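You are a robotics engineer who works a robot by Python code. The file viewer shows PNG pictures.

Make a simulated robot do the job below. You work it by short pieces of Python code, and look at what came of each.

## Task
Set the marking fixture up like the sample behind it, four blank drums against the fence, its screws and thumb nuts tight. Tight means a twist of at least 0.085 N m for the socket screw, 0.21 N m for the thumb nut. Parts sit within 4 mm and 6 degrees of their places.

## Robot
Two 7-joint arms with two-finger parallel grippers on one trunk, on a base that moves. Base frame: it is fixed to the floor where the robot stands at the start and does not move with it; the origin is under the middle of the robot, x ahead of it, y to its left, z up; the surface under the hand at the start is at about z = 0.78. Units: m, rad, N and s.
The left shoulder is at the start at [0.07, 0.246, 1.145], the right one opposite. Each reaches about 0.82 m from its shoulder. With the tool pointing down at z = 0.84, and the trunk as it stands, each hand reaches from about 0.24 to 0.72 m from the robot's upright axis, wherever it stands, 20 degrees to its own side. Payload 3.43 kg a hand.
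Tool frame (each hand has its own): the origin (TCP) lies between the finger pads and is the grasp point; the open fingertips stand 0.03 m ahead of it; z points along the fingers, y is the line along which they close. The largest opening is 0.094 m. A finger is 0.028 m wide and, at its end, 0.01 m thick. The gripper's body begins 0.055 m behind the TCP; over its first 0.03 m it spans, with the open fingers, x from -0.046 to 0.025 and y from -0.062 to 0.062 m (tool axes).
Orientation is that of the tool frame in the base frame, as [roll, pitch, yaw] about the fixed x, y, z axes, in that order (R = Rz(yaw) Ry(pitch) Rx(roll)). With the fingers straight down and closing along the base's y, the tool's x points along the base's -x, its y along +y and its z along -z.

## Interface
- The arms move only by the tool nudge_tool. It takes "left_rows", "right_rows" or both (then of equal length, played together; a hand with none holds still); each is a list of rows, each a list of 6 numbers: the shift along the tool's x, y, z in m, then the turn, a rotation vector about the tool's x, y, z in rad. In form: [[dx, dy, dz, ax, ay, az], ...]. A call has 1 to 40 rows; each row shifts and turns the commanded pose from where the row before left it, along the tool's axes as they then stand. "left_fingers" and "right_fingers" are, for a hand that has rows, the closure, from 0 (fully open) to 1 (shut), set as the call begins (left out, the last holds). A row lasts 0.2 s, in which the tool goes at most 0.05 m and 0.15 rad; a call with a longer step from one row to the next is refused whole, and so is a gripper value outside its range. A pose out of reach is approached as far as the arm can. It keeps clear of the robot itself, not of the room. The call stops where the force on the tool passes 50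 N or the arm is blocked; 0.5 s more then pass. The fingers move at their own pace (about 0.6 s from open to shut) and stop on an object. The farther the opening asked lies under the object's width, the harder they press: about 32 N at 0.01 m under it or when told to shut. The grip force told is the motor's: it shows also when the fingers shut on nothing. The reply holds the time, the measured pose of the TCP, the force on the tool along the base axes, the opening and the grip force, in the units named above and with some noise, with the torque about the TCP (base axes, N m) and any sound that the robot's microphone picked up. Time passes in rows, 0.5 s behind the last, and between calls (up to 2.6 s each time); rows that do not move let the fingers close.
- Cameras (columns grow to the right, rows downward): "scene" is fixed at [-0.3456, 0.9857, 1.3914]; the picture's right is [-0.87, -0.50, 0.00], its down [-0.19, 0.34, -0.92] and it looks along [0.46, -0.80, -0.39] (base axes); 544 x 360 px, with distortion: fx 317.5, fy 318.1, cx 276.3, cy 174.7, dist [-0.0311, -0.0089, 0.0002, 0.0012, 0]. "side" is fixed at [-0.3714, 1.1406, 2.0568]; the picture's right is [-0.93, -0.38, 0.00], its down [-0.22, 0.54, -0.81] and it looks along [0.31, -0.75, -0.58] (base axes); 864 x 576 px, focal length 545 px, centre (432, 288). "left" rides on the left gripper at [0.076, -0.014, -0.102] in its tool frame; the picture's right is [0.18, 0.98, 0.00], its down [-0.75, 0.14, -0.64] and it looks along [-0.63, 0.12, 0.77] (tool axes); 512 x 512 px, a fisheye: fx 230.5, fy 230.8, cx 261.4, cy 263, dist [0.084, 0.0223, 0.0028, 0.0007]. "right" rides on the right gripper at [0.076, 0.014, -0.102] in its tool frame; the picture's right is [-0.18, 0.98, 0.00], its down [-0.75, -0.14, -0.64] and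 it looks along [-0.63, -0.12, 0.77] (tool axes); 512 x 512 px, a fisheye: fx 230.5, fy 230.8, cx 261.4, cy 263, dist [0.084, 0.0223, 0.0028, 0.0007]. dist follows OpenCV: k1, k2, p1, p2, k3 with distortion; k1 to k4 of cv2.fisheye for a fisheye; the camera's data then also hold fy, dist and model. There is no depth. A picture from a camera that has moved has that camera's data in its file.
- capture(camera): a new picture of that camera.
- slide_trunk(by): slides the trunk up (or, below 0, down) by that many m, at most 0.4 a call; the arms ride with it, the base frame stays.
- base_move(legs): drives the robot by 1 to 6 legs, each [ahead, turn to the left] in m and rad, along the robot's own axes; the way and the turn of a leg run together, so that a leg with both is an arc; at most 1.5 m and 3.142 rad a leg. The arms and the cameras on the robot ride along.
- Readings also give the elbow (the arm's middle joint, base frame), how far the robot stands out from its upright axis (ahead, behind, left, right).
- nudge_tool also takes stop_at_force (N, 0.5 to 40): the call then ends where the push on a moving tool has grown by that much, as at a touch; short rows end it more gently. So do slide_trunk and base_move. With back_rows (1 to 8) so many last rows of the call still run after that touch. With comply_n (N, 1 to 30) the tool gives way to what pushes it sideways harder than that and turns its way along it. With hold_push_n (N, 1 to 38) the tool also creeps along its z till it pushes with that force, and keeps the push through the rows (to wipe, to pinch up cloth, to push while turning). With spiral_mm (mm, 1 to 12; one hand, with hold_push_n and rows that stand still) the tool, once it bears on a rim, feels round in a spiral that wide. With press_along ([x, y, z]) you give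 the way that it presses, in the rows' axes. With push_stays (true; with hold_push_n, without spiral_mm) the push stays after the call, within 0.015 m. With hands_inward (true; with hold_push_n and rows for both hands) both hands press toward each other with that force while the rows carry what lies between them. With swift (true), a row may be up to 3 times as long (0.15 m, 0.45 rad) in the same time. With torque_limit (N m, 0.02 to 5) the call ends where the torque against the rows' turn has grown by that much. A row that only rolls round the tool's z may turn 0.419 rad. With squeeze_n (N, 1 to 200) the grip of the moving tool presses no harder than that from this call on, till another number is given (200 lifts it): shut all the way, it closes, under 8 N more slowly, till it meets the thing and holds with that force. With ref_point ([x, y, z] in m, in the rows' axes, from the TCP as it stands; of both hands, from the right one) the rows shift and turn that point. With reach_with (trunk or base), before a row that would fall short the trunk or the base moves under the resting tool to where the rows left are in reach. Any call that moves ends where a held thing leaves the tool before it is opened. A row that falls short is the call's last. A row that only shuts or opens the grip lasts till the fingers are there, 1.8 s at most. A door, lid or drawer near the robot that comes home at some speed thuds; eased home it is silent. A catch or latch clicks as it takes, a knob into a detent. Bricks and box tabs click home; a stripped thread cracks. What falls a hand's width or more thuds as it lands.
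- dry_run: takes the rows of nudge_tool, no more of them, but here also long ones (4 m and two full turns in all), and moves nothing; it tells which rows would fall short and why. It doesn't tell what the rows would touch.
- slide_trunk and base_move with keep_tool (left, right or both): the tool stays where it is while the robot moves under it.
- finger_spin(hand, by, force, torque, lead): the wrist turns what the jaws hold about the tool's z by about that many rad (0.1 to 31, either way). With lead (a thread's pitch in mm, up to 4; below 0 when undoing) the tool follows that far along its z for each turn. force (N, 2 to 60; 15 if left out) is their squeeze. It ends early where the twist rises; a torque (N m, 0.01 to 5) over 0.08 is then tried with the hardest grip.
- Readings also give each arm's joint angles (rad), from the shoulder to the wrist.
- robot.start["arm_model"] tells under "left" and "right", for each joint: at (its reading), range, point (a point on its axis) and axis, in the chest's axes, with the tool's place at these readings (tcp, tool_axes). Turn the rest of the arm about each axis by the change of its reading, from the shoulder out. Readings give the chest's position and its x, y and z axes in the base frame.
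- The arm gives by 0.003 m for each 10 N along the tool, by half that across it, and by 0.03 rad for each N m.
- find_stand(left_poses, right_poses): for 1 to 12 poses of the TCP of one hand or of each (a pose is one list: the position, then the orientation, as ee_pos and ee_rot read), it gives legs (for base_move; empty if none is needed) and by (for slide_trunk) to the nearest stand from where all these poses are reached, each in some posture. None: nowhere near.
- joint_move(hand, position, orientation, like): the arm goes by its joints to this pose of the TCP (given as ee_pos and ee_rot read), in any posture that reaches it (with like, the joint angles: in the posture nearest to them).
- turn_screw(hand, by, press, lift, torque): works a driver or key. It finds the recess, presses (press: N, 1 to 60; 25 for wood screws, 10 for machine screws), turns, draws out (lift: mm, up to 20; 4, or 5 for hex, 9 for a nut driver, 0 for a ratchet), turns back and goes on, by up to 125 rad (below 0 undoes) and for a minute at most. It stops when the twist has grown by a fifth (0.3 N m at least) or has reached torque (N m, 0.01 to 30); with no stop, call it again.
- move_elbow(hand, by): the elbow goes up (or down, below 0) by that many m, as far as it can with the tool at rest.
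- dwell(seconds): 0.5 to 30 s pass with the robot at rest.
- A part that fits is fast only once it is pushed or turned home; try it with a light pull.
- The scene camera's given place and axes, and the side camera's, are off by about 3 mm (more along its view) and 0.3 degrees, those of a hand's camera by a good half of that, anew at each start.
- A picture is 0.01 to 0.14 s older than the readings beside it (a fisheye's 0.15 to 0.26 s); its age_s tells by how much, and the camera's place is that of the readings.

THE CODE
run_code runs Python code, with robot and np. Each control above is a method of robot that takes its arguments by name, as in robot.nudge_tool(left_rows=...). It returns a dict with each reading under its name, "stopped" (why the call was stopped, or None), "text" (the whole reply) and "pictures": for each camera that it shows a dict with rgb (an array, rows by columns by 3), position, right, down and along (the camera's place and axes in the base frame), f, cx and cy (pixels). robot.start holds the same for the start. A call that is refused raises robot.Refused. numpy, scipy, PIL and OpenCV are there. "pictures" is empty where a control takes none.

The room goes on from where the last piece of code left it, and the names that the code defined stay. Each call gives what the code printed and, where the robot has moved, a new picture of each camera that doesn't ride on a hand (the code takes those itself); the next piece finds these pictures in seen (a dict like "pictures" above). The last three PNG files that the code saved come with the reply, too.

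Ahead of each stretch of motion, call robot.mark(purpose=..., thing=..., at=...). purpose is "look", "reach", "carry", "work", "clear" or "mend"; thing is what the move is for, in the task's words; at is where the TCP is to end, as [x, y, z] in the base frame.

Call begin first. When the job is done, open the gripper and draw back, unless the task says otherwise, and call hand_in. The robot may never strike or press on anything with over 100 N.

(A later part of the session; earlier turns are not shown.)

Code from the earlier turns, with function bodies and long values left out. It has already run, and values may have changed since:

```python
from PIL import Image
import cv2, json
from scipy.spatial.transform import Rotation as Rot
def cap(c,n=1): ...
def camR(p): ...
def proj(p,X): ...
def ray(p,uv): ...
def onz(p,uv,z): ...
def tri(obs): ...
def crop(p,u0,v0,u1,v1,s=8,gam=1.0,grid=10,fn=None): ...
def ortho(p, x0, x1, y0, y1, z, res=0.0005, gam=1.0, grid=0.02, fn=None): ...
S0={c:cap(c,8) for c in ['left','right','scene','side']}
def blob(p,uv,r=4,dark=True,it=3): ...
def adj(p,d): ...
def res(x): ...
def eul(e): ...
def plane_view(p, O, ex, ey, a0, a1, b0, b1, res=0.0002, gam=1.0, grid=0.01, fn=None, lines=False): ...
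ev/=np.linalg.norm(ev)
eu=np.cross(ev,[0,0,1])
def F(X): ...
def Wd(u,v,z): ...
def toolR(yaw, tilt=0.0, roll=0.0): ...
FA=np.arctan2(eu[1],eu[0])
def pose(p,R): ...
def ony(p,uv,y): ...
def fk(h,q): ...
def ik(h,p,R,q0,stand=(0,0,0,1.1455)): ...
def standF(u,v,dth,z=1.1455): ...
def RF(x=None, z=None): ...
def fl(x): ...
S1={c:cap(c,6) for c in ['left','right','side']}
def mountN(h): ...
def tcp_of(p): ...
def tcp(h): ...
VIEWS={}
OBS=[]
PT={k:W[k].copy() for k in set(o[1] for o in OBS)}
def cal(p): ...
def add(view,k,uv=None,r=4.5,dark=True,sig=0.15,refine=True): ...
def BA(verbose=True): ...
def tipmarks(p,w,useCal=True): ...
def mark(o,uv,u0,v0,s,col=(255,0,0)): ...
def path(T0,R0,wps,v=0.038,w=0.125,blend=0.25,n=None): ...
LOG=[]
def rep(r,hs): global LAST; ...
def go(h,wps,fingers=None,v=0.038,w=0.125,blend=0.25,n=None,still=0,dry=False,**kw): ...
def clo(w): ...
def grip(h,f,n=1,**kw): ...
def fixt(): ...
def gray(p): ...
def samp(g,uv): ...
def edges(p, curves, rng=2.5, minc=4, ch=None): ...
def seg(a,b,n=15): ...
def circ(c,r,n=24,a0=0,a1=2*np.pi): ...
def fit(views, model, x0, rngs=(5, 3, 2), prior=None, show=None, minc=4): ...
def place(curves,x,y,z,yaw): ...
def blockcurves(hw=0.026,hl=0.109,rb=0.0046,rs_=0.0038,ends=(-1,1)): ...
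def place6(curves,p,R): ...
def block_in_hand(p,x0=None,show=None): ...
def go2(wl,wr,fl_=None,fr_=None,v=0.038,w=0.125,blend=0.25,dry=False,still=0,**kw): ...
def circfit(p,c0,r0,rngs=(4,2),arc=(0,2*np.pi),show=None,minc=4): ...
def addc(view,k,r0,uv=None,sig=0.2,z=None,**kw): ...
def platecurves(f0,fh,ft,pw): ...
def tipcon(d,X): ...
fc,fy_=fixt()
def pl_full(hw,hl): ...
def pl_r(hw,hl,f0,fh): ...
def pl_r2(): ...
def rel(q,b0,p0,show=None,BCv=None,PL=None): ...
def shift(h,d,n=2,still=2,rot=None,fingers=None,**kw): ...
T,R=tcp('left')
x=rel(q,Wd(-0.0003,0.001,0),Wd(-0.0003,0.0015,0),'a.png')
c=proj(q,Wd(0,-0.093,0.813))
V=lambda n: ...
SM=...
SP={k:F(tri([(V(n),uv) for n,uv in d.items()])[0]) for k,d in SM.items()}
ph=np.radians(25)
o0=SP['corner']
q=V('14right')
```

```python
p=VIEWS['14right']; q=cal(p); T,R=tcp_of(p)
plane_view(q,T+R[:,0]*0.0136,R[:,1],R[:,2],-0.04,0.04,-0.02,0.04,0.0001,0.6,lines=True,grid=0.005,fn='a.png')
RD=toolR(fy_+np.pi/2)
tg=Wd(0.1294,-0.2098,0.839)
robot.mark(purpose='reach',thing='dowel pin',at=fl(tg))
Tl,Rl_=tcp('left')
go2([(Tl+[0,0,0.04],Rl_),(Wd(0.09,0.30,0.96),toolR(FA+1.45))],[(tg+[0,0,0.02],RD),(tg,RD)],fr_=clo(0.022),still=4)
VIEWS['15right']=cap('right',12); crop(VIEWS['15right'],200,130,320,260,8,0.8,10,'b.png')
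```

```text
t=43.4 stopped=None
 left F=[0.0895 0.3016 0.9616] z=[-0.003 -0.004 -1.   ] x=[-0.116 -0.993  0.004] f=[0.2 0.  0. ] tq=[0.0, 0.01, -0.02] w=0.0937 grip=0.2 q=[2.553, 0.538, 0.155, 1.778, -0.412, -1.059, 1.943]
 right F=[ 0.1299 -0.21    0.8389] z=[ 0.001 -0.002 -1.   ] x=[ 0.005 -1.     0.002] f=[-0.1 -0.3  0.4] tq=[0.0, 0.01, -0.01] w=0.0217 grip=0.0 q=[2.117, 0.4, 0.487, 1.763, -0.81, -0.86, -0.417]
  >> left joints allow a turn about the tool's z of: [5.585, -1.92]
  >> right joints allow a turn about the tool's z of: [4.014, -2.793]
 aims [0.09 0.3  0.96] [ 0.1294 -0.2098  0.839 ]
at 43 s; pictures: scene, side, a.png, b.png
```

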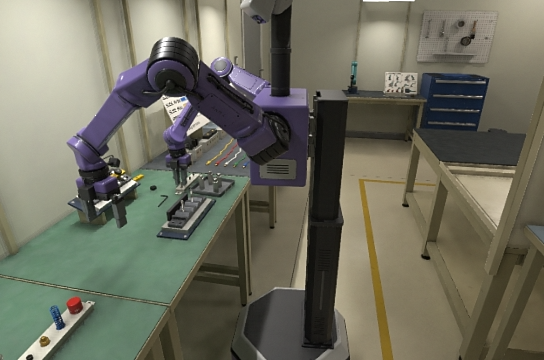

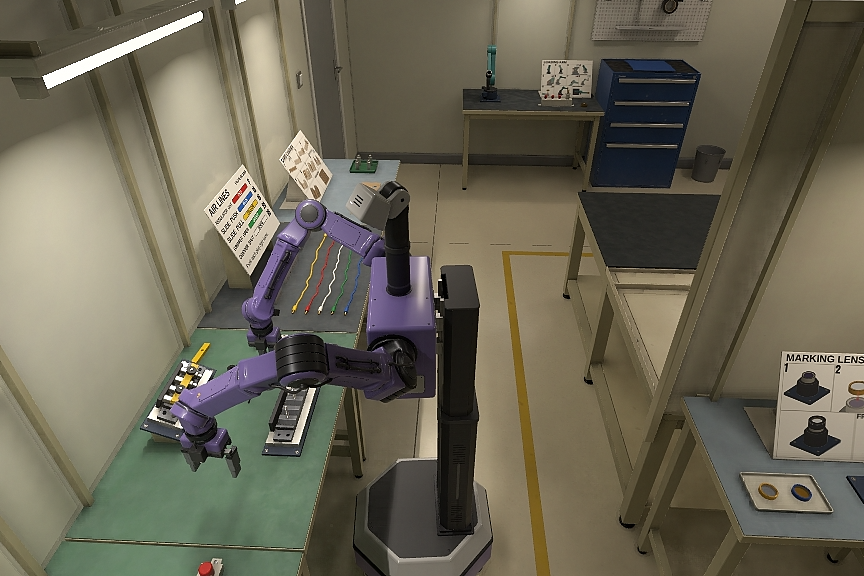

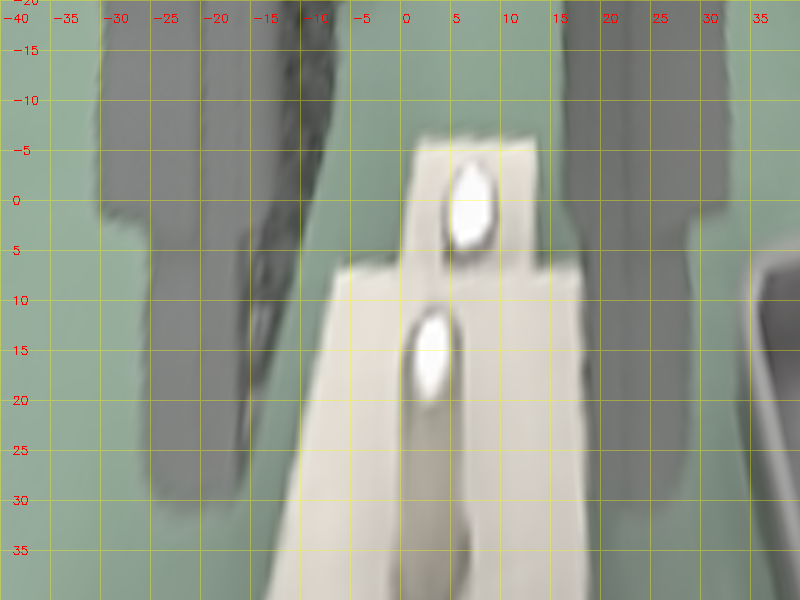

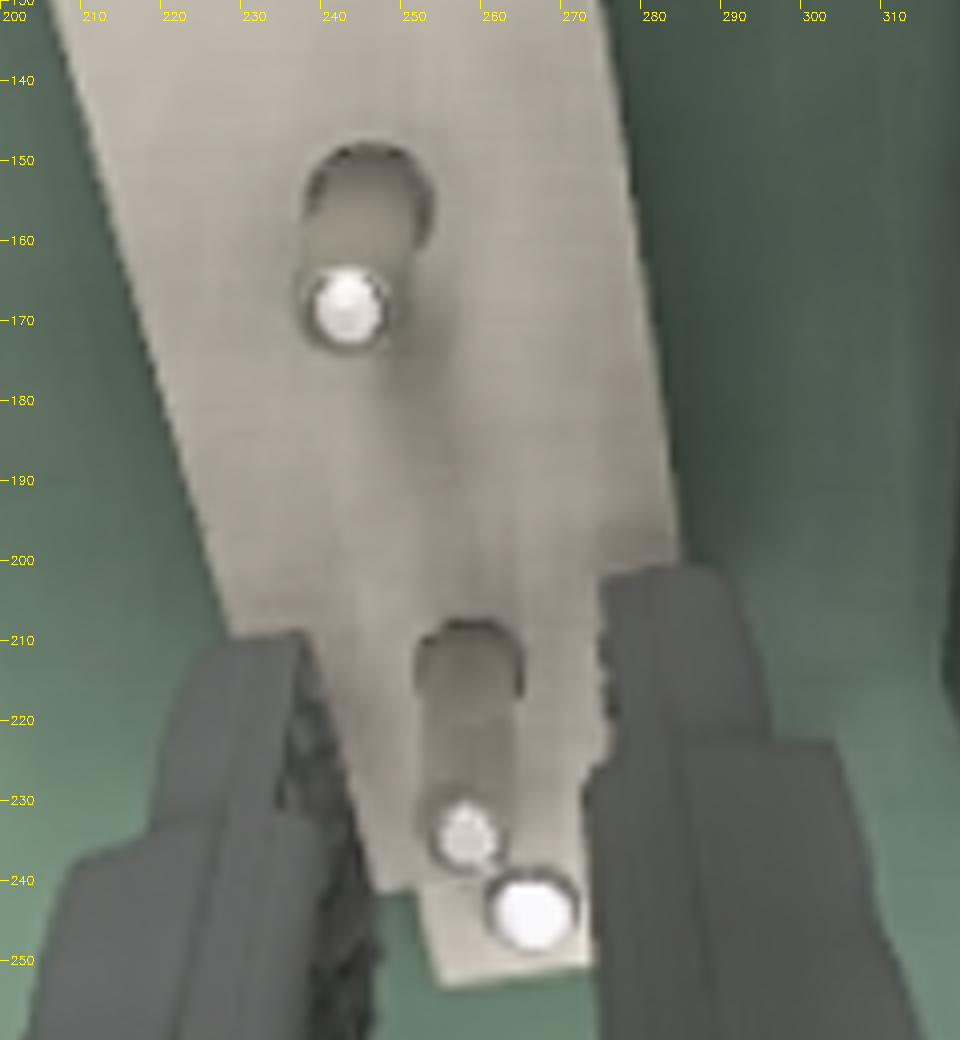

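```python
for h in('left','right'):
    d=np.array([R.T@(np.array(pp)-T)*1000 for hh,T,R,pp,rr in LOG if hh==h]); e=np.array([Rot.from_matrix(R.T@eul(rr)).as_rotvec()*1000 for hh,T,R,pp,rr in LOG if hh==h]); print(h,len(d),d.mean(0).round(2),d.std(0).round(2),e.mean(0).round(2))
    if h=='left': print(d.round(1)[-14:])
    else: print(d.round(1))
add('15right','P1t',(258.3,234.6),refine=False,sig=0.2); add('15right','P2t',(243.4,168.4),refine=False,sig=0.2); add('15right','rk',(266.5,244),refine=False,sig=0.3); add('14right','rk',(266,228.8),refine=False,sig=0.3)
for k,r0 in(('S1',0.005),('N1',0.0137),('N2',0.0137),('D4',0.0062),('D3',0.0062)): addc('15right',k,r0,rngs=(4,2,1.5),sig=0.25)
BA(['P1t','P2t','S1','N1','N2','D3','D4','rk'])
p=VIEWS['15right']; q=cal(p); T,R=tcp_of(p); print(R.T@(PT['P1t']-T))
plane_view(q,T+R[:,0]*0.0136,R[:,1],R[:,2],-0.04,0.04,-0.02,0.04,0.0001,0.6,lines=True,grid=0.005,fn='a.png')
```

```text
left 19 [-0.65  1.21  0.67] [1.45 0.99 0.89] [ 0.52  1.1  -0.19]
[[ 0.7  2.1  0.6]
 [ 2.1  0.8  0.9]
 [ 1.2  1.5 -0.6]
 [-0.4  2.3  1.3]
 [-2.4  1.2  2.6]
 [-1.5  1.5  0.8]
 [-2.6  1.1  0.9]
 [-1.4  2.3 -0.2]
 [-2.3  1.3  0.2]
 [-0.8  1.4  0.7]
 [-2.3  1.2  1.7]
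 [-2.1  2.2  1.5]
 [-0.5  0.9  1.7]
 [-1.5  2.8  1. ]]
right 3 [-0.6  -1.08  0.51] [0.36 0.39 0.19] [-1.49 -0.91  1.6 ]
[[-1.1 -1.4  0.8]
 [-0.5 -0.5  0.4]
 [-0.2 -1.4  0.4]]
15right P1t [258.3 234.6] shift [0. 0.] d 0
15right P2t [243.4 168.4] shift [0. 0.] d 0
15right rk [266.5 244. ] shift [0. 0.] d 0
14right rk [266.  228.8] shift [0. 0.] d 0
fit rms px 0.16 n 32
  r 0.00497 F [ 0.13   -0.2934  0.8034] 15right S1 [228.62  85.05] shift [0. 0.] d 0
fit rms px 0.16 n 32
  r 0.01331 F [ 0.2112 -0.3176  0.7956] 15right N1 [91.67 88.24] shift [0. 0.] d 0
fit rms px 0.16 n 32
  r 0.01366 F [ 0.2557 -0.1906  0.7942] 15right N2 [124.36 259.6 ] shift [0. 0.] d 0
fit rms px 0.48 n 27
  r 0.00652 F [ 0.0249 -0.2846  0.8471] 15right D4 [480.34  86.55] shift [0. 0.] d 0
fit rms px 0.26 n 32
  r 0.00608 F [ 0.0473 -0.2348  0.8462] 15right D3 [418.11 198.41] shift [0. 0.] d 0
left cal mm/mrad [ 1.94  0.51 -1.22 -4.53 -2.38 -0.03] sd [0.32 0.44 0.48 0.9  0.75 0.55]
right cal mm/mrad [ 2.59 -0.55  1.22  2.95  1.44  2.64] sd [0.43 0.46 0.54 1.05 1.06 0.59]
D3 [ 0.0461 -0.234   0.8454] [('0right', [0.1, -0.5]), ('0left', [0.2, -0.2]), ('0side', [-0.1, 0.0]), ('1right', [0.1, -0.3]), ('6right', [-0.1, 0.3]), ('8right', [-3.1, 0.1]), ('14right', [-0.9, -1.2]), ('15right', [0.4, 0.1])]
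D4 [ 0.0243 -0.2843  0.8469] [('0right', [-0.1, -0.5]), ('0left', [0.2, 0.0]), ('0side', [-0.3, -0.2]), ('1right', [-0.0, -0.1]), ('6right', [0.1, 0.3]), ('8right', [-2.5, 0.7]), ('14right', [0.1, -1.1]), ('15right', [0.1, 0.0])]
N1 [ 0.2114 -0.3177  0.7951] [('0right', [0.5, 0.2]), ('0left', [-0.3, 0.9]), ('1right', [0.1, 0.1]), ('6right', [0.4, 0.4]), ('14right', [0.1, -0.1]), ('8right', [0.9, 1.6]), ('15right', [-0.1, -0.0])]
N2 [ 0.2562 -0.1899  0.7936] [('6right', [-0.1, -0.0]), ('1right', [0.1, 0.1]), ('8right', [0.4, -0.2]), ('14right', [0.0, -0.5]), ('15right', [-0.0, 0.1])]
P1t [ 0.1293 -0.2098  0.8211] [('0right', [0.3, 0.2]), ('0left', [-0.2, 0.7]), ('1right', [0.0, -0.2]), ('6right', [0.1, 0.4]), ('14right', [-0.3, -1.0]), ('8right', [-1.3, 0.4]), ('15right', [0.4, 0.1])]
P2t [ 0.1294 -0.2514  0.8206] [('0right', [0.1, -0.3]), ('0left', [-0.4, 0.9]), ('1right', [-0.0, -0.0]), ('6right', [0.2, 0.4]), ('14right', [-0.3, -0.7]), ('8right', [-1.3, 0.9]), ('15right', [0.3, 0.1])]
S1 [ 0.1294 -0.2931  0.8037] [('0right', [0.4, -0.4]), ('0left', [-0.0, 0.5]), ('0side', [0.2, -0.4]), ('1right', [-0.0, 0.1]), ('6right', [0.1, 0.2]), ('14right', [-0.2, -0.3]), ('8right', [-0.6, 1.6]), ('15right', [0.5, 0.1])]
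rk [ 0.1291 -0.1757  0.7836] [('0left', [0.1, 0.8]), ('0right', [0.4, 0.0]), ('0side', [0.0, -0.0]), ('1right', [0.2, 0.2]), ('6right', [-0.1, 0.5]), ('8right', [-0.7, 0.0]), ('15right', [0.6, 0.1]), ('14right', [0.0, -0.6])]
[-0.0002887   0.00063479  0.01778909]
at 43 s; pictures: a.png
```

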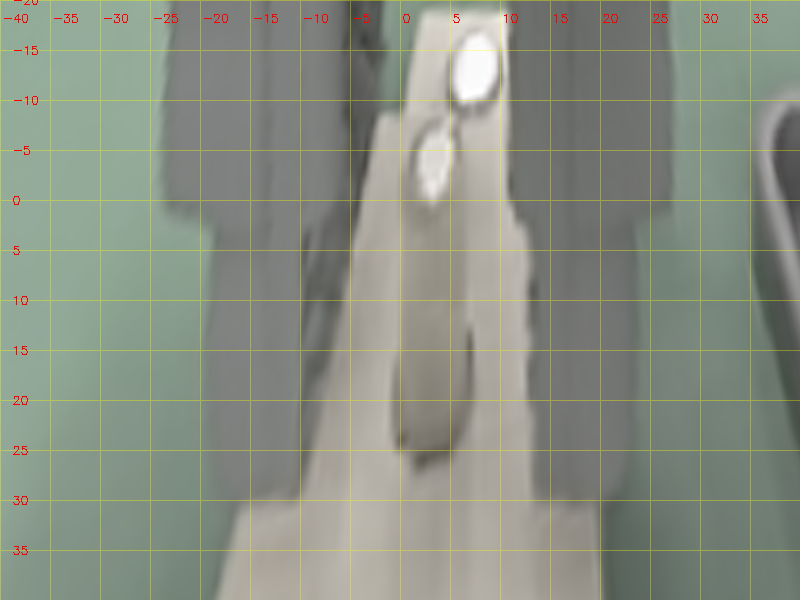

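```python
T0,R0=tcp('right')
grip('right',1.0,2)
hole=Wd(0.0117,-0.0915,0.813)
robot.mark(purpose='carry',thing='dowel pin',at=fl([hole[0],hole[1],0.845]))
T,R=tcp('right')
tg=hole+0.0015*eu; tg[2]=0.882
go('right',[(T+[0,0,0.045],R),(tg+(T0-T)*[-1,-1,0]*0,RD)],v=0.028,still=4)
VIEWS['16right']=cap('right',12); crop(VIEWS['16right'],190,120,340,270,7,0.8,10,'a.png')
```

```text
t=44.2 stopped=None
 right F=[ 0.13   -0.2099  0.8388] z=[ 0.001 -0.002 -1.   ] x=[ 0.005 -1.     0.002] f=[ 0.9  0.1 -0.4] tq=[0.02, 0.02, 0.02] w=0.0067 grip=32.1 q=[2.117, 0.398, 0.487, 1.761, -0.808, -0.862, -0.417]
  >> right joints allow a turn about the tool's z of: [4.014, -2.793]
t=47.4 stopped=None
 right F=[ 0.0131 -0.0915  0.8834] z=[ 0.     0.004 -1.   ] x=[-0.005 -1.    -0.004] f=[ 0.1 -0.   0.4] tq=[0.01, -0.03, -0.05] w=0.0067 grip=32.3 q=[2.316, 0.106, 0.646, 2.046, -0.759, -0.759, -0.016]
  >> right joints allow a turn about the tool's z of: [1.92, -3.491]
at 47 s; pictures: scene, side, a.png
```

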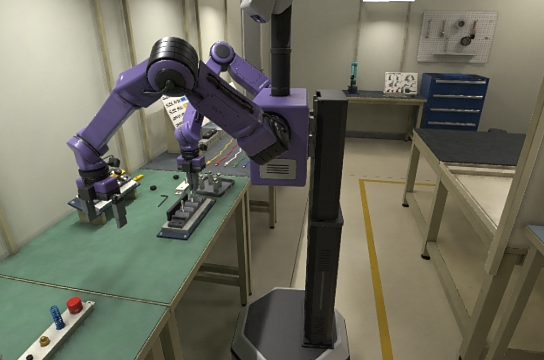

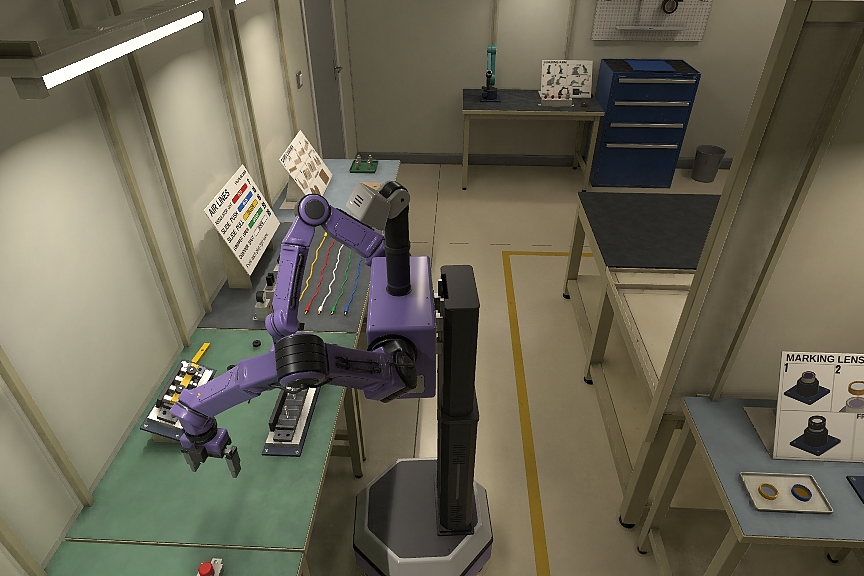

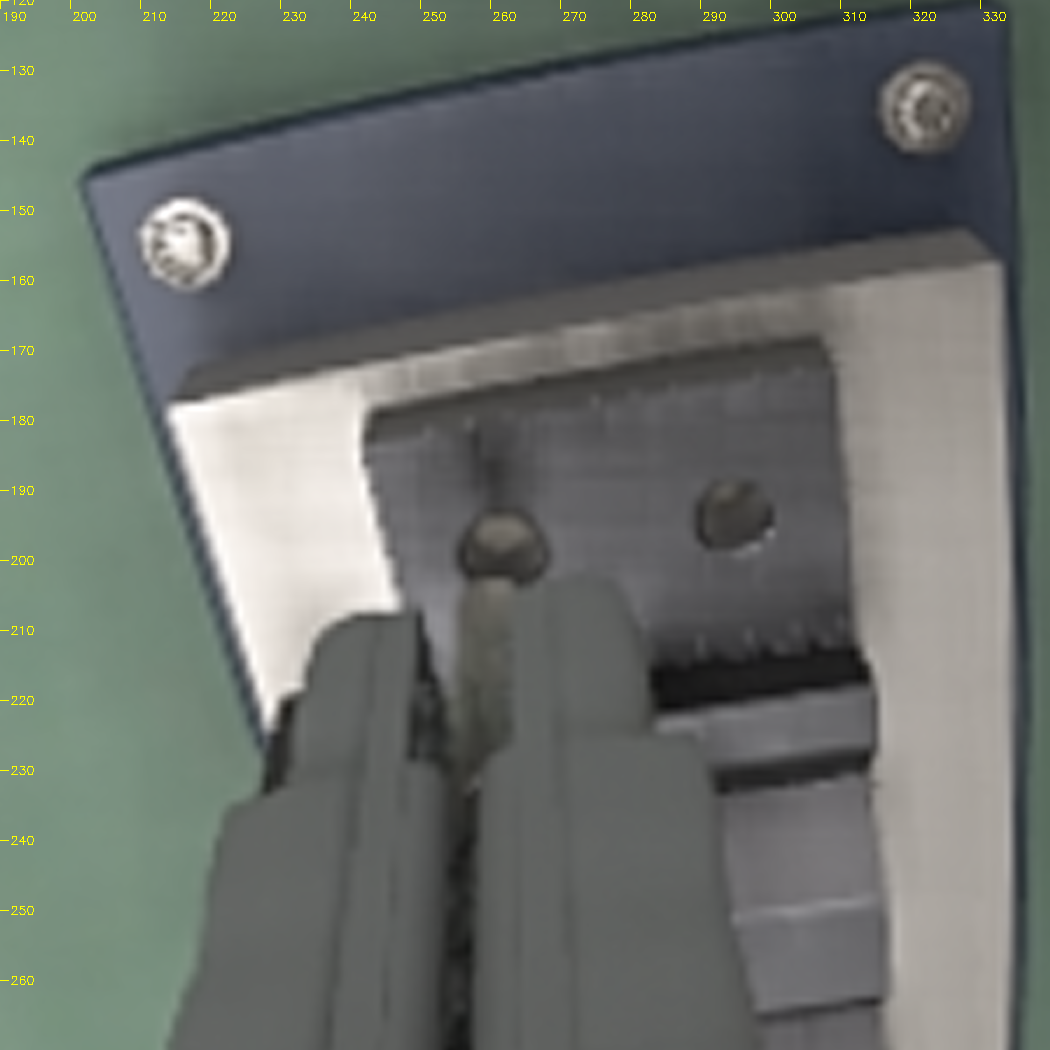

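```python
def draw(q,curves,box,s,fn=None,gam=0.7,base=None):
    u0,v0,u1,v1=box; o=crop(q,u0,v0,u1,v1,s,gam,10) if base is None else base
    for X,_ in curves:
        for a in proj(q,X): cv2.circle(o,(int(round((a[0]-u0)*s)),int(round((a[1]-v0)*s))),1,(255,0,0),-1)
    if fn: Image.fromarray(o).save(fn)
    return o
def endcurves(s):
    # s=-1 right end, +1 left end; flange level z=0.01 and plate level 0
    return [circ((-s*0.013,s*0.093,0.01),0.0052),circ((s*0.013,s*0.093,0.01),0.0043)]
p=VIEWS['16right']; q=cal(p); T,R=tcp_of(p)
ec=[circ((0.013,-0.093,0.01),0.0052,24,0.9*np.pi,2.1*np.pi),circ((-0.013,-0.093,0.01),0.0043),seg((-0.026,-0.109,0),(0.026,-0.109,0)),seg((-0.026,-0.109,0.01),(-0.026,-0.078,0.01)),seg((0.026,-0.109,0.01),(0.026,-0.088,0.01))]
pc=[seg((-0.048,-0.114,0),(0.048,-0.114,0),25),seg((-0.048,-0.114,0),(-0.048,-0.02,0),25),seg((0.048,-0.114,0),(0.048,-0.08,0))]
x=rel(q,Wd(-0.0013,0.0015,0),Wd(-0.0004,0.0018,0),'a.png',BCv=ec,PL=pc)
hole=place([(np.array([[0.013,-0.093,0.01]]),np.zeros((1,3)))],x[4],x[5],x[2],x[6])[0][0][0]; print('hole',F(hole).round(4),'in tool',(R.T@(hole-T)).round(4))
def dowel(x0,y0,z1,r=0.004,z0=0.018): return place6([circ((x0,y0,z1-0.0015),r),circ((x0,y0,z1),r-0.0012),seg((x0,y0-r,z0),(x0,y0-r,z1)),circ((x0,y0,z0),r)],T,R)
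a=draw(q,dowel(-0.0003,0.0015,0.058),(245,185,280,245),16); b=crop(q,245,185,280,245,16,0.7,10); Image.fromarray(np.hstack([a,b])).save('b.png')
```

```text
fit rms px 0.31 n 158
plate [-0.002   0.0014  0.8042] 19.21 block-plate mm [-0.64  0.26] deg 0.02 u right end -0.6 u left end -0.68
hole [ 0.0105 -0.0914  0.8142] in tool [0.0001 0.0027 0.0692]
at 47 s; pictures: a.png, b.png
```

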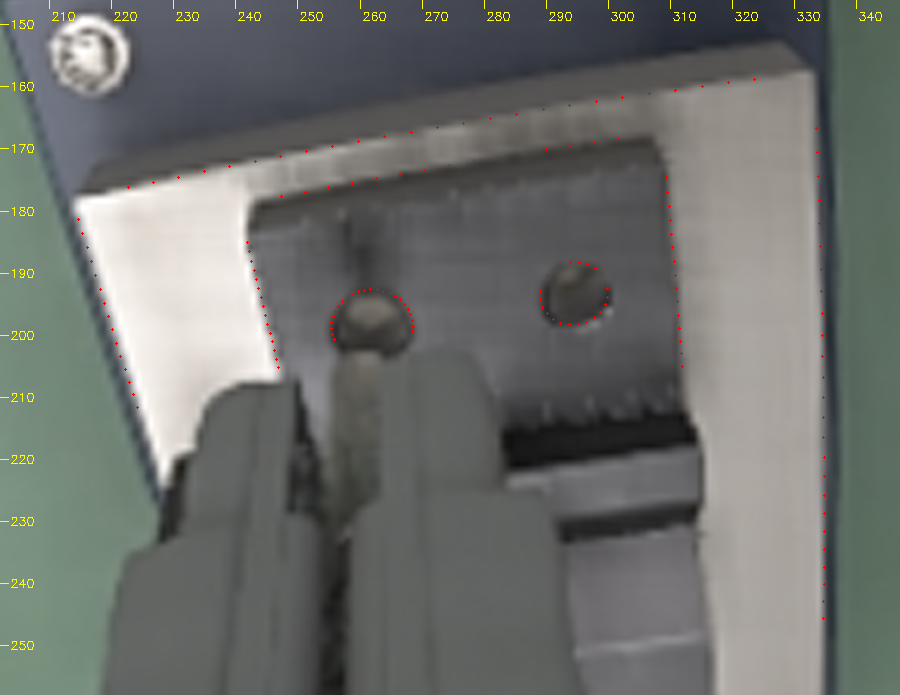

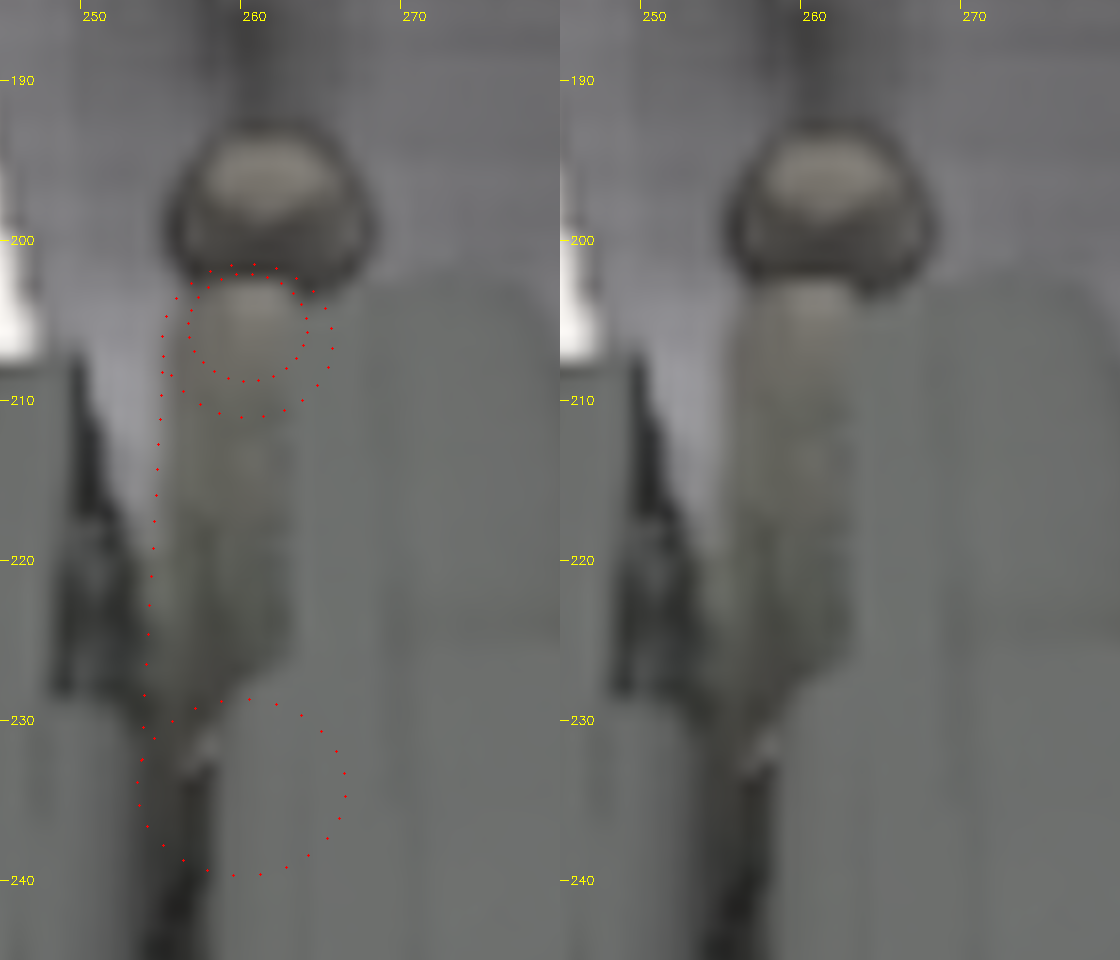

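```python
def trows(h,steps,still=0,fingers=None,**kw):
    rows=[]
    for d,n in steps: rows+=[[float(x)/n for x in list(d)+[0]*(6-len(d))]]*n
    k={h+'_rows':rows+[[0.]*6]*still}
    if fingers is not None: k[h+'_fingers']=float(fingers)
    return rep(robot.nudge_tool(**k,**kw),[h])
Tstart=T.copy()
robot.mark(purpose='work',thing='dowel pin',at=fl(T+[0,0,-0.037]))
trows('right',[((0.0005,0.0008,0.007),2),((0,0,0.031),9)],stop_at_force=14)
T,R=tcp('right'); print('travel',Tstart[2]-T[2])
```

```text
t=50.0 stopped=None
 right F=[ 0.0125 -0.0917  0.8465] z=[ 0.     0.003 -1.   ] x=[-0.004 -1.    -0.003] f=[-1.4 -2.1  2.1] tq=[-0.07, 0.03, -0.01] w=0.0067 grip=31.8 q=[2.241, 0.037, 0.593, 2.011, -0.833, -0.661, -0.002]
  >> right joints allow a turn about the tool's z of: [1.745, -3.491]
travel 0.03687268514193742
at 50 s; pictures: scene, side
```

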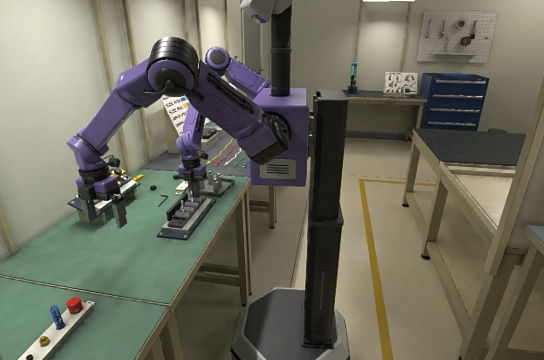

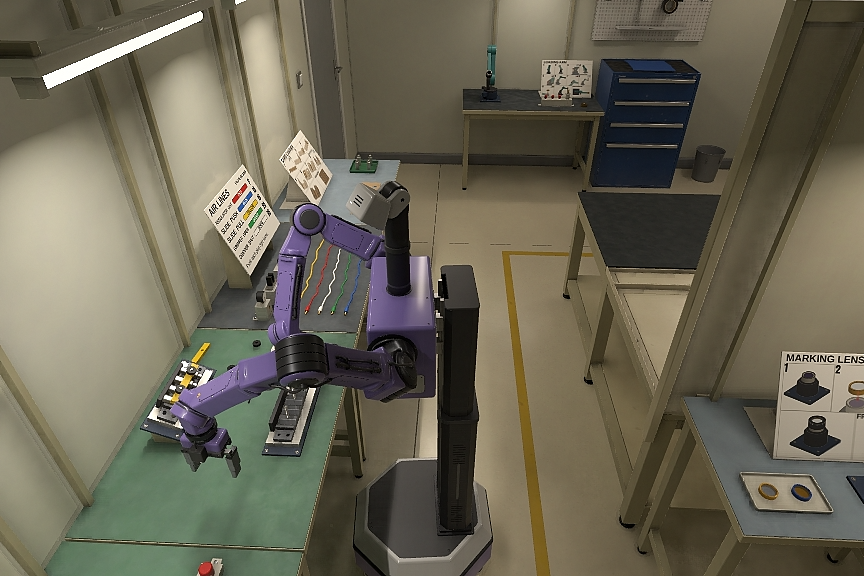

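```python
trows('right',[((0,0,0.002),2)],stop_at_force=6,still=2)
T,R=tcp('right'); print('travel',Tstart[2]-T[2])
p=cap('right',8); crop(p,200,150,330,280,7,0.7,10,'a.png')
```

```text
t=51.3 stopped=stopped in row 4 (right hand): the force on the tool changed by as much as was asked; the commanded pose now lies on the row's line, as far along as the tool got
 right F=[ 0.0125 -0.0917  0.8465] z=[ 0.001  0.004 -1.   ] x=[-0.004 -1.    -0.004] f=[0.6 0.1 0.2] tq=[-0.03, -0.02, 0.03] w=0.0067 grip=32.1 q=[2.243, 0.037, 0.593, 2.011, -0.833, -0.66, -0.003]
  >> right joints allow a turn about the tool's z of: [1.745, -3.491]
  >> stopped in row 4 (right hand): the force on the tool changed by as much as was asked; the commanded pose now lies on the row's line, as far along as the tool got
travel 0.03690500131879915
at 51 s; pictures: scene, side, a.png
```

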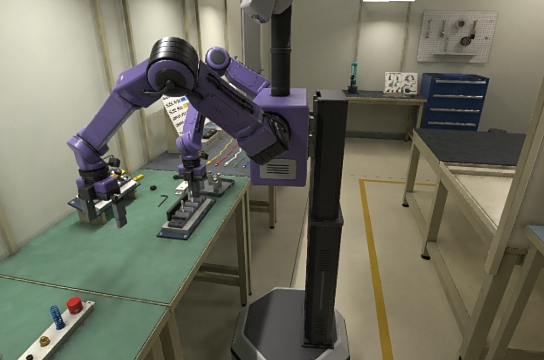

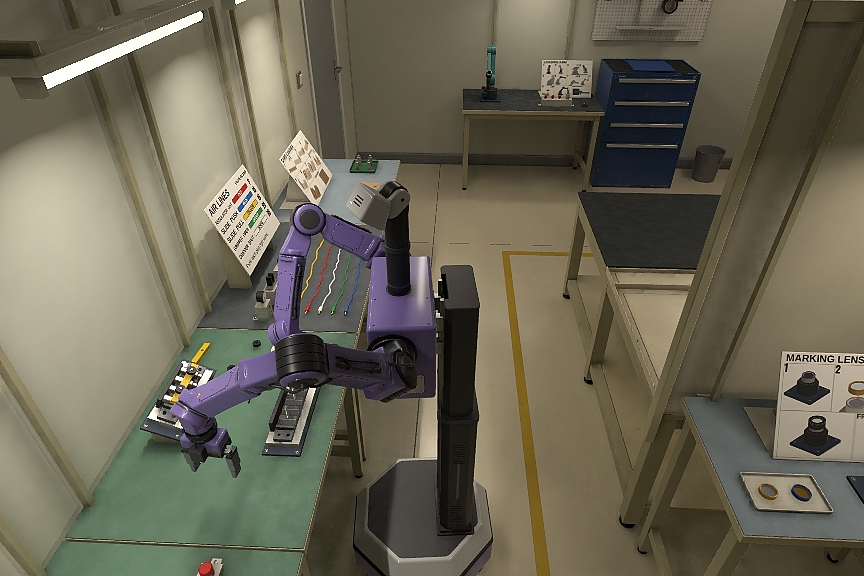

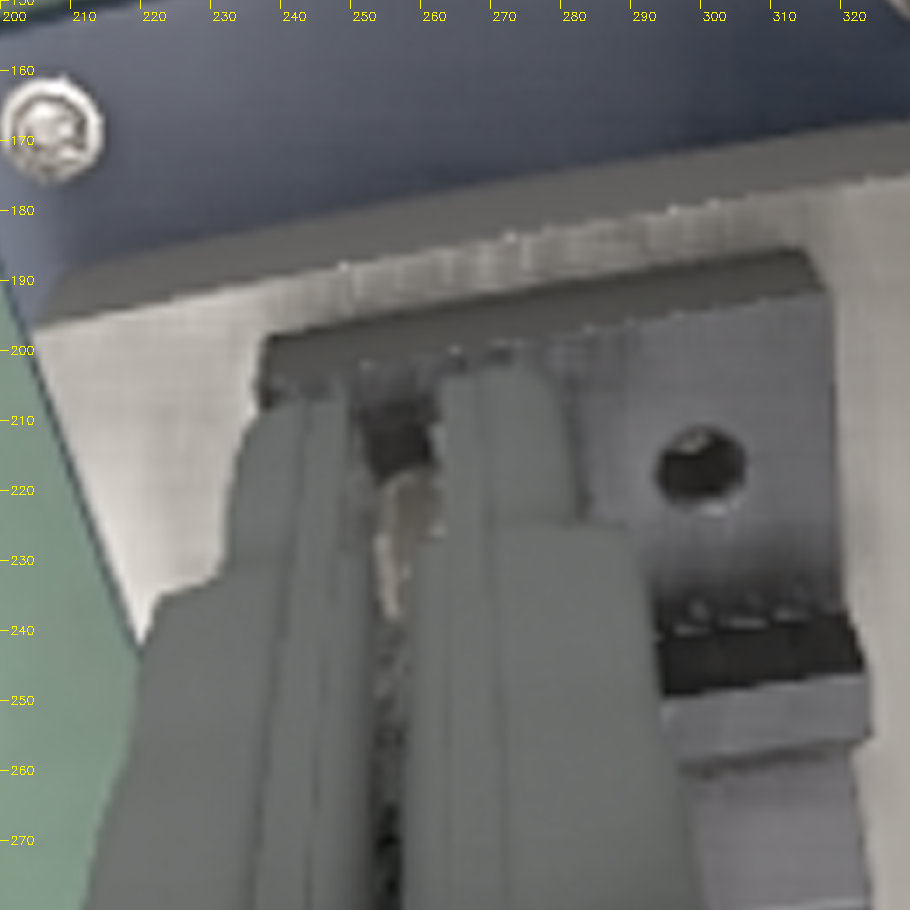

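```python
T,R=tcp('right')
robot.mark(purpose='clear',thing='dowel pin',at=fl(T+[0,0,0.03]))
grip('right',clo(0.018),1)
tg=Wd(0.1299,-0.2515,0.8389)
robot.mark(purpose='reach',thing='second dowel pin',at=fl(tg))
go('right',[(T+[0,0,0.04],RD),(tg+[0,0,0.04],RD),(tg,RD)],v=0.032,still=3,blend=0.3)
p=VIEWS['17right']=cap('right',10); q=cal(p); T,R=tcp_of(p)
o=crop(p,200,130,320,260,8,0.8,10); mark(o,proj(q,T+R@[-0.0003,0.0015,0.018]),200,130,8); Image.fromarray(o).save('a.png')
```

```text
t=51.8 stopped=None
 right F=[ 0.0126 -0.0916  0.8466] z=[ 0.001  0.003 -1.   ] x=[-0.004 -1.    -0.003] f=[-0.2 -0.2  0.5] tq=[-0.01, 0.02, -0.02] w=0.0174 grip=0.0 q=[2.243, 0.037, 0.593, 2.011, -0.833, -0.66, -0.002]
  >> right joints allow a turn about the tool's z of: [1.745, -3.491]
t=54.9 stopped=None
 right F=[ 0.1321 -0.2509  0.838 ] z=[ 0.    -0.002 -1.   ] x=[-0.007 -1.     0.002] f=[0.1 0.1 0.3] tq=[0.02, -0.01, 0.0] w=0.0174 grip=0.0 q=[2.147, 0.485, 0.426, 1.789, -0.834, -0.848, -0.483]
  >> right joints allow a turn about the tool's z of: [4.712, -2.793]
at 55 s; pictures: scene, side, a.png
```

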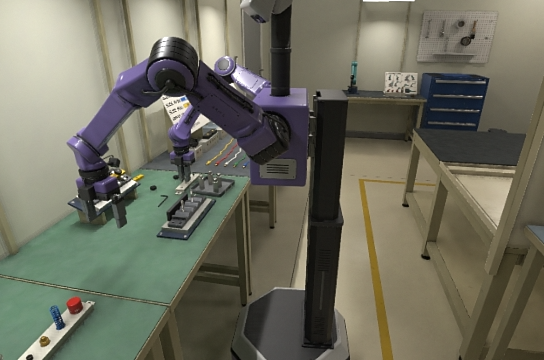

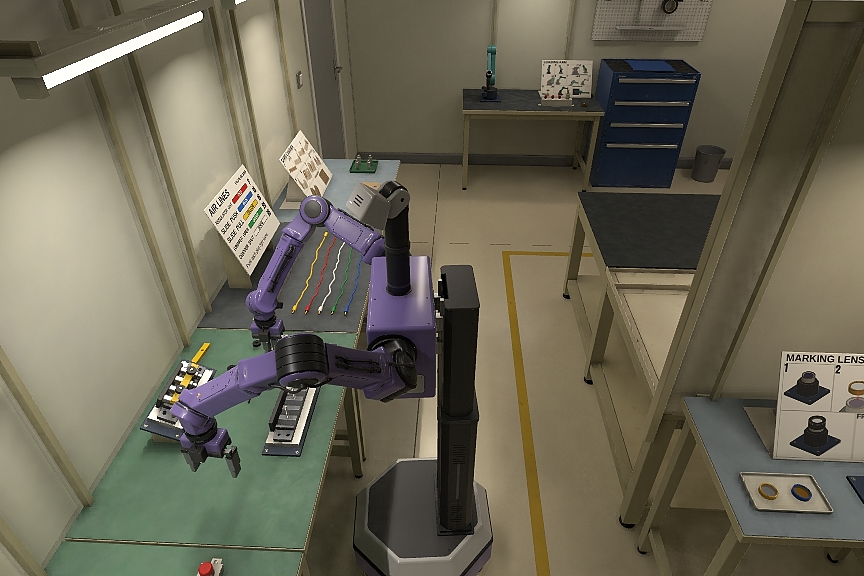

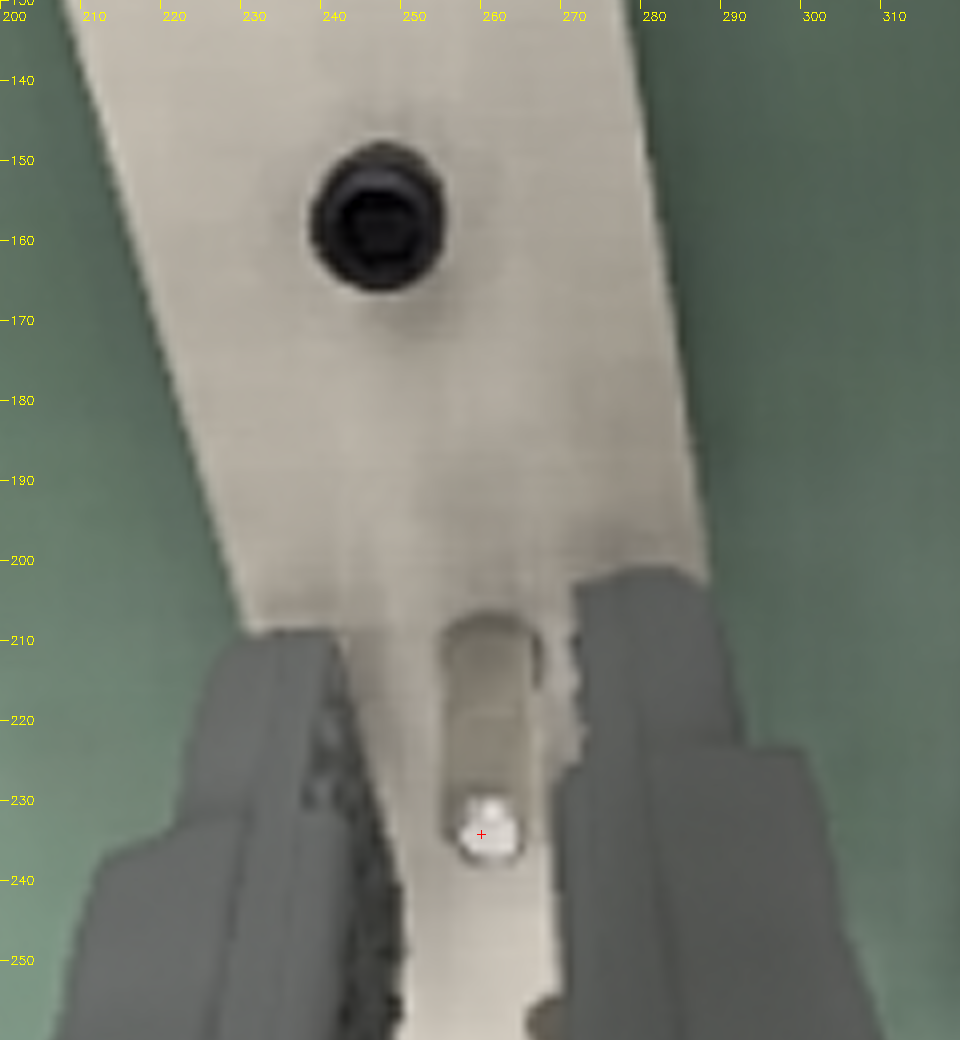

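```python
CMD={h:tcp(h) for h in('left','right')}
CMD['right']=(CMD['right'][0],CMD['right'][1]@Rot.from_rotvec(0.3*Rot.from_matrix(CMD['right'][1].T@RD).as_rotvec()).as_matrix())
def nud(**k):
    r=robot.nudge_tool(**k); hs=[h for h in('left','right') if h+'_rows' in k]; rep(r,hs)
    for h in hs:
        T,R=CMD[h]
        for row in k[h+'_rows']: T=T+R@np.array(row[:3]); R=R@Rot.from_rotvec(row[3:]).as_matrix()
        Tm,Rm=LOG[-len(hs)+hs.index(h)][1:3]; e=Rot.from_matrix(R.T@Rm).as_rotvec(); d=Tm-T
        print('  err',h,(np.array([d@eu,d@ev,d[2]])*1000).round(1),(e*1000).round(1))
        special=r['stopped'] or any(x in k for x in('hold_push_n','comply_n','spiral_mm','ref_point'))
        if special: T=Tm; R=Rm if np.linalg.norm(e)>0.02 else R@Rot.from_rotvec(0.2*e).as_matrix()
        else:
            free=np.linalg.norm(r[h+'_ft_force'])<2.2
            T=T+(0.4 if free else 0.0)*d; R=R@Rot.from_rotvec((0.2 if free else 0)*e).as_matrix()
        CMD[h]=(T,R)
    return r
def resync(h): CMD[h]=tcp(h)
def go(h,wps,fingers=None,v=0.038,w=0.125,blend=0.25,n=None,still=0,dry=False,**kw):
    rows=path(*CMD[h],wps,v,w,blend,n)+[[0.]*6]*still
    if dry: print(len(rows),robot.dry_run(**{h+'_rows':rows})['text']); return
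    a={h+'_rows':rows}
    if fingers is not None: a[h+'_fingers']=float(fingers)
    return nud(**a,**kw)
def go2(wl,wr,fl_=None,fr_=None,v=0.038,w=0.125,blend=0.25,dry=False,still=0,**kw):
    A=CMD['left'];B=CMD['right']; n=max(len(path(*A,wl,v,w,blend)),len(path(*B,wr,v,w,blend))); z=[[0.]*6]*still
    a={'left_rows':path(*A,wl,v,w,blend,n)+z,'right_rows':path(*B,wr,v,w,blend,n)+z}
    if dry: print(n,robot.dry_run(**a)['text']); return
    if fl_ is not None: a['left_fingers']=float(fl_)
    if fr_ is not None: a['right_fingers']=float(fr_)
    return nud(**a,**kw)
def grip(h,f,n=1,**kw): return nud(**{h+'_rows':[[0.]*6]*n,h+'_fingers':float(f)},**kw)
def trows(h,steps,still=0,fingers=None,**kw):
    rows=[]
    for d,n in steps: rows+=[[float(x)/n for x in list(d)+[0]*(6-len(d))]]*n
    k={h+'_rows':rows+[[0.]*6]*still}
    if fingers is not None: k[h+'_fingers']=float(fingers)
    return nud(**k,**kw)
addc('17right','S1',0.005,(247.4,158.4),rngs=(2,1.5),sig=0.3)
trows('right',[((0,0.0006,0),1)],still=1,fingers=1.0)
tg=Wd(-0.0135,0.0945,0.881)
robot.mark(purpose='carry',thing='second dowel pin',at=fl(tg+[0,0,-0.035]))
T,R=CMD['right']
wp=[(T+[0,0,0.05],R),(Wd(0.05,-0.08,0.95),RD),(Wd(-0.013,0.085,0.945),RD),(tg,RD)]
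go('right',wp,dry=True)
go('right',wp,v=0.034,still=4,blend=0.35)
VIEWS['18right']=cap('right',12); crop(VIEWS['18right'],180,90,360,270,6,0.7,10,'a.png')
```

```text
fit rms px 0.43 n 32
  r 0.00523 F [ 0.1298 -0.2937  0.8037] 17right S1 [247.36 157.59] shift [0. 0.] d 0
t=56.1 stopped=None
 right F=[ 0.1299 -0.2509  0.8393] z=[-0.001 -0.003 -1.   ] x=[-0.003 -1.     0.003] f=[-0.3 -0.3 -0.2] tq=[-0.05, 0.01, -0.03] w=0.0064 grip=31.9 q=[2.149, 0.487, 0.424, 1.792, -0.836, -0.846, -0.482]
  >> right joints allow a turn about the tool's z of: [4.712, -2.793]
  err right [-1.6 -0.   1.2] [-1.   1.4 -0.8]
16 every row is in reach
t=60.4 stopped=None
 right F=[-0.015   0.0941  0.8814] z=[-0.004 -0.002 -1.   ] x=[ 0.003 -1.     0.002] f=[ 0.3 -0.4 -0.7] tq=[-0.01, 0.02, -0.02] w=0.0064 grip=32.6 q=[2.066, -0.291, 0.932, 1.527, -0.623, -1.068, 0.234]
  >> right joints allow a turn about the tool's z of: [0.349, -3.665]
  err right [-1.5 -0.4  0.4] [-3.7  2.2 -2.4]
at 60 s; pictures: scene, side, a.png
```

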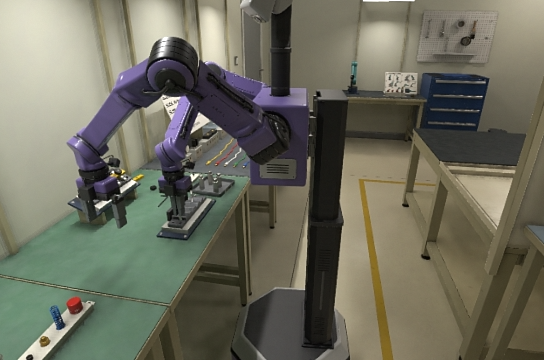

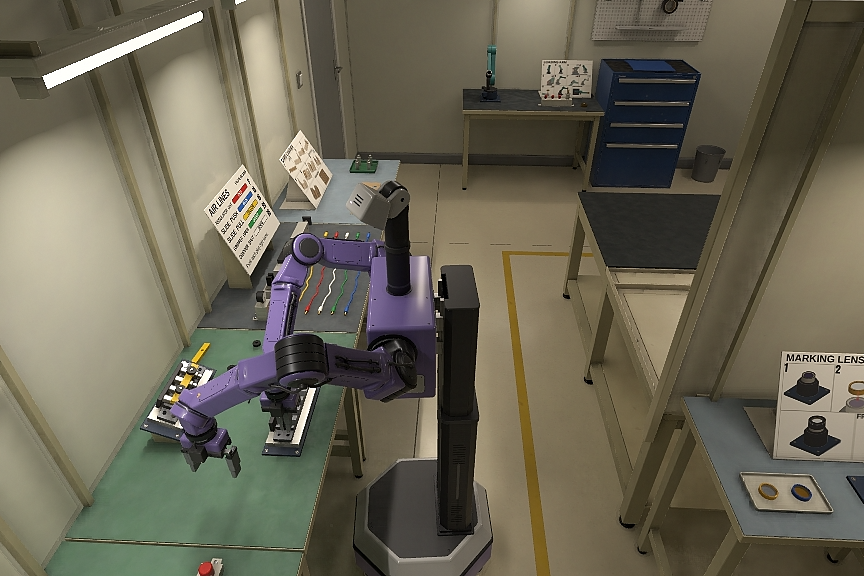

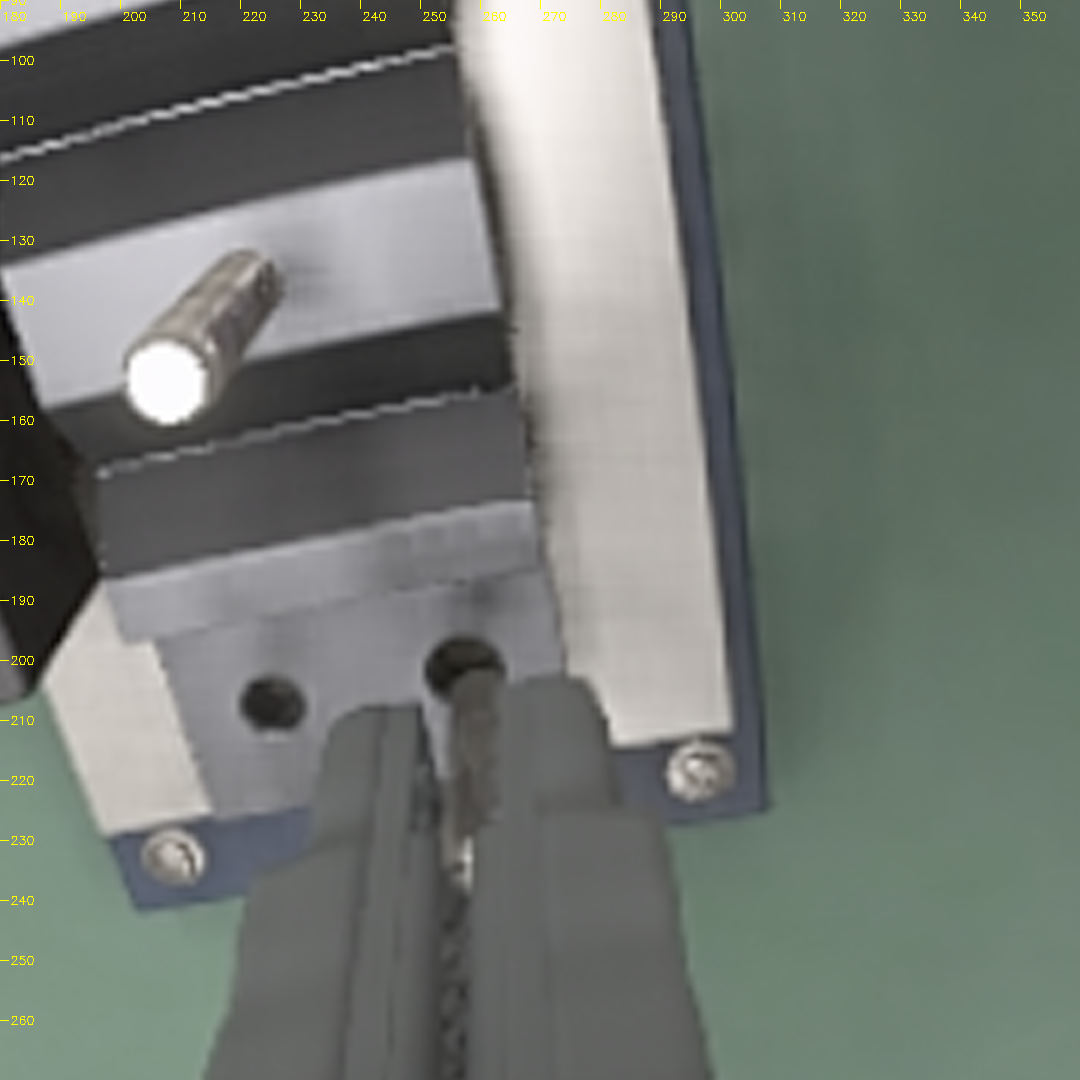

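```python
p=VIEWS['18right']; q=cal(p); T,R=tcp_of(p)
ecL=[circ((-0.013,0.093,0.01),0.0052,20,0.8*np.pi,2.1*np.pi),circ((0.013,0.093,0.01),0.0043),seg((0.026,0.085,0.01),(0.026,0.109,0.01)),seg((-0.026,0.030,0.022),(-0.026,0.046,0.022),6),seg((-0.026,0.068,0.022),(-0.026,0.076,0.022),4),seg((-0.026,0.068,0.022),(0.026,0.068,0.022)),seg((-0.026,0.030,0.022),(-0.006,0.030,0.022),6),seg((-0.026,0.046,0.022),(-0.006,0.046,0.022),6)]
pcL=[seg((-0.048,0.0,0),(-0.048,0.114,0),25),seg((-0.048,0.114,0),(-0.033,0.114,0),6),seg((0.033,0.114,0),(0.048,0.114,0),6),seg((0.048,0.095,0),(0.048,0.114,0),8)]
x=rel(q,Wd(-0.002,0.0015,0),Wd(-0.0015,0.0018,0),'a.png',BCv=ecL,PL=pcL)
def loc(x,pt): return place([(np.array([pt],float),np.zeros((1,3)))],x[4],x[5],x[2],x[6])[0][0][0]
hole=loc(x,[-0.013,0.093,0.01]); print('hole',F(hole).round(4),'in tool',(R.T@(hole-T)).round(4))
a=draw(q,dowel(0.0003,0.0016,0.058,z0=0.018),(245,185,280,245),16); b=crop(q,245,185,280,245,16,0.7,10); Image.fromarray(np.hstack([a,b])).save('b.png')
```

```text
fit rms px 0.24 n 141
plate [-1.000e-03  5.000e-04  8.054e-01] 19.3 block-plate mm [-0.29  0.84] deg -0.25 u right end -0.7 u left end 0.11
hole [-0.0141  0.0943  0.8154] in tool [-0.0004 -0.0011  0.066 ]
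at 60 s; pictures: a.png, b.png
```

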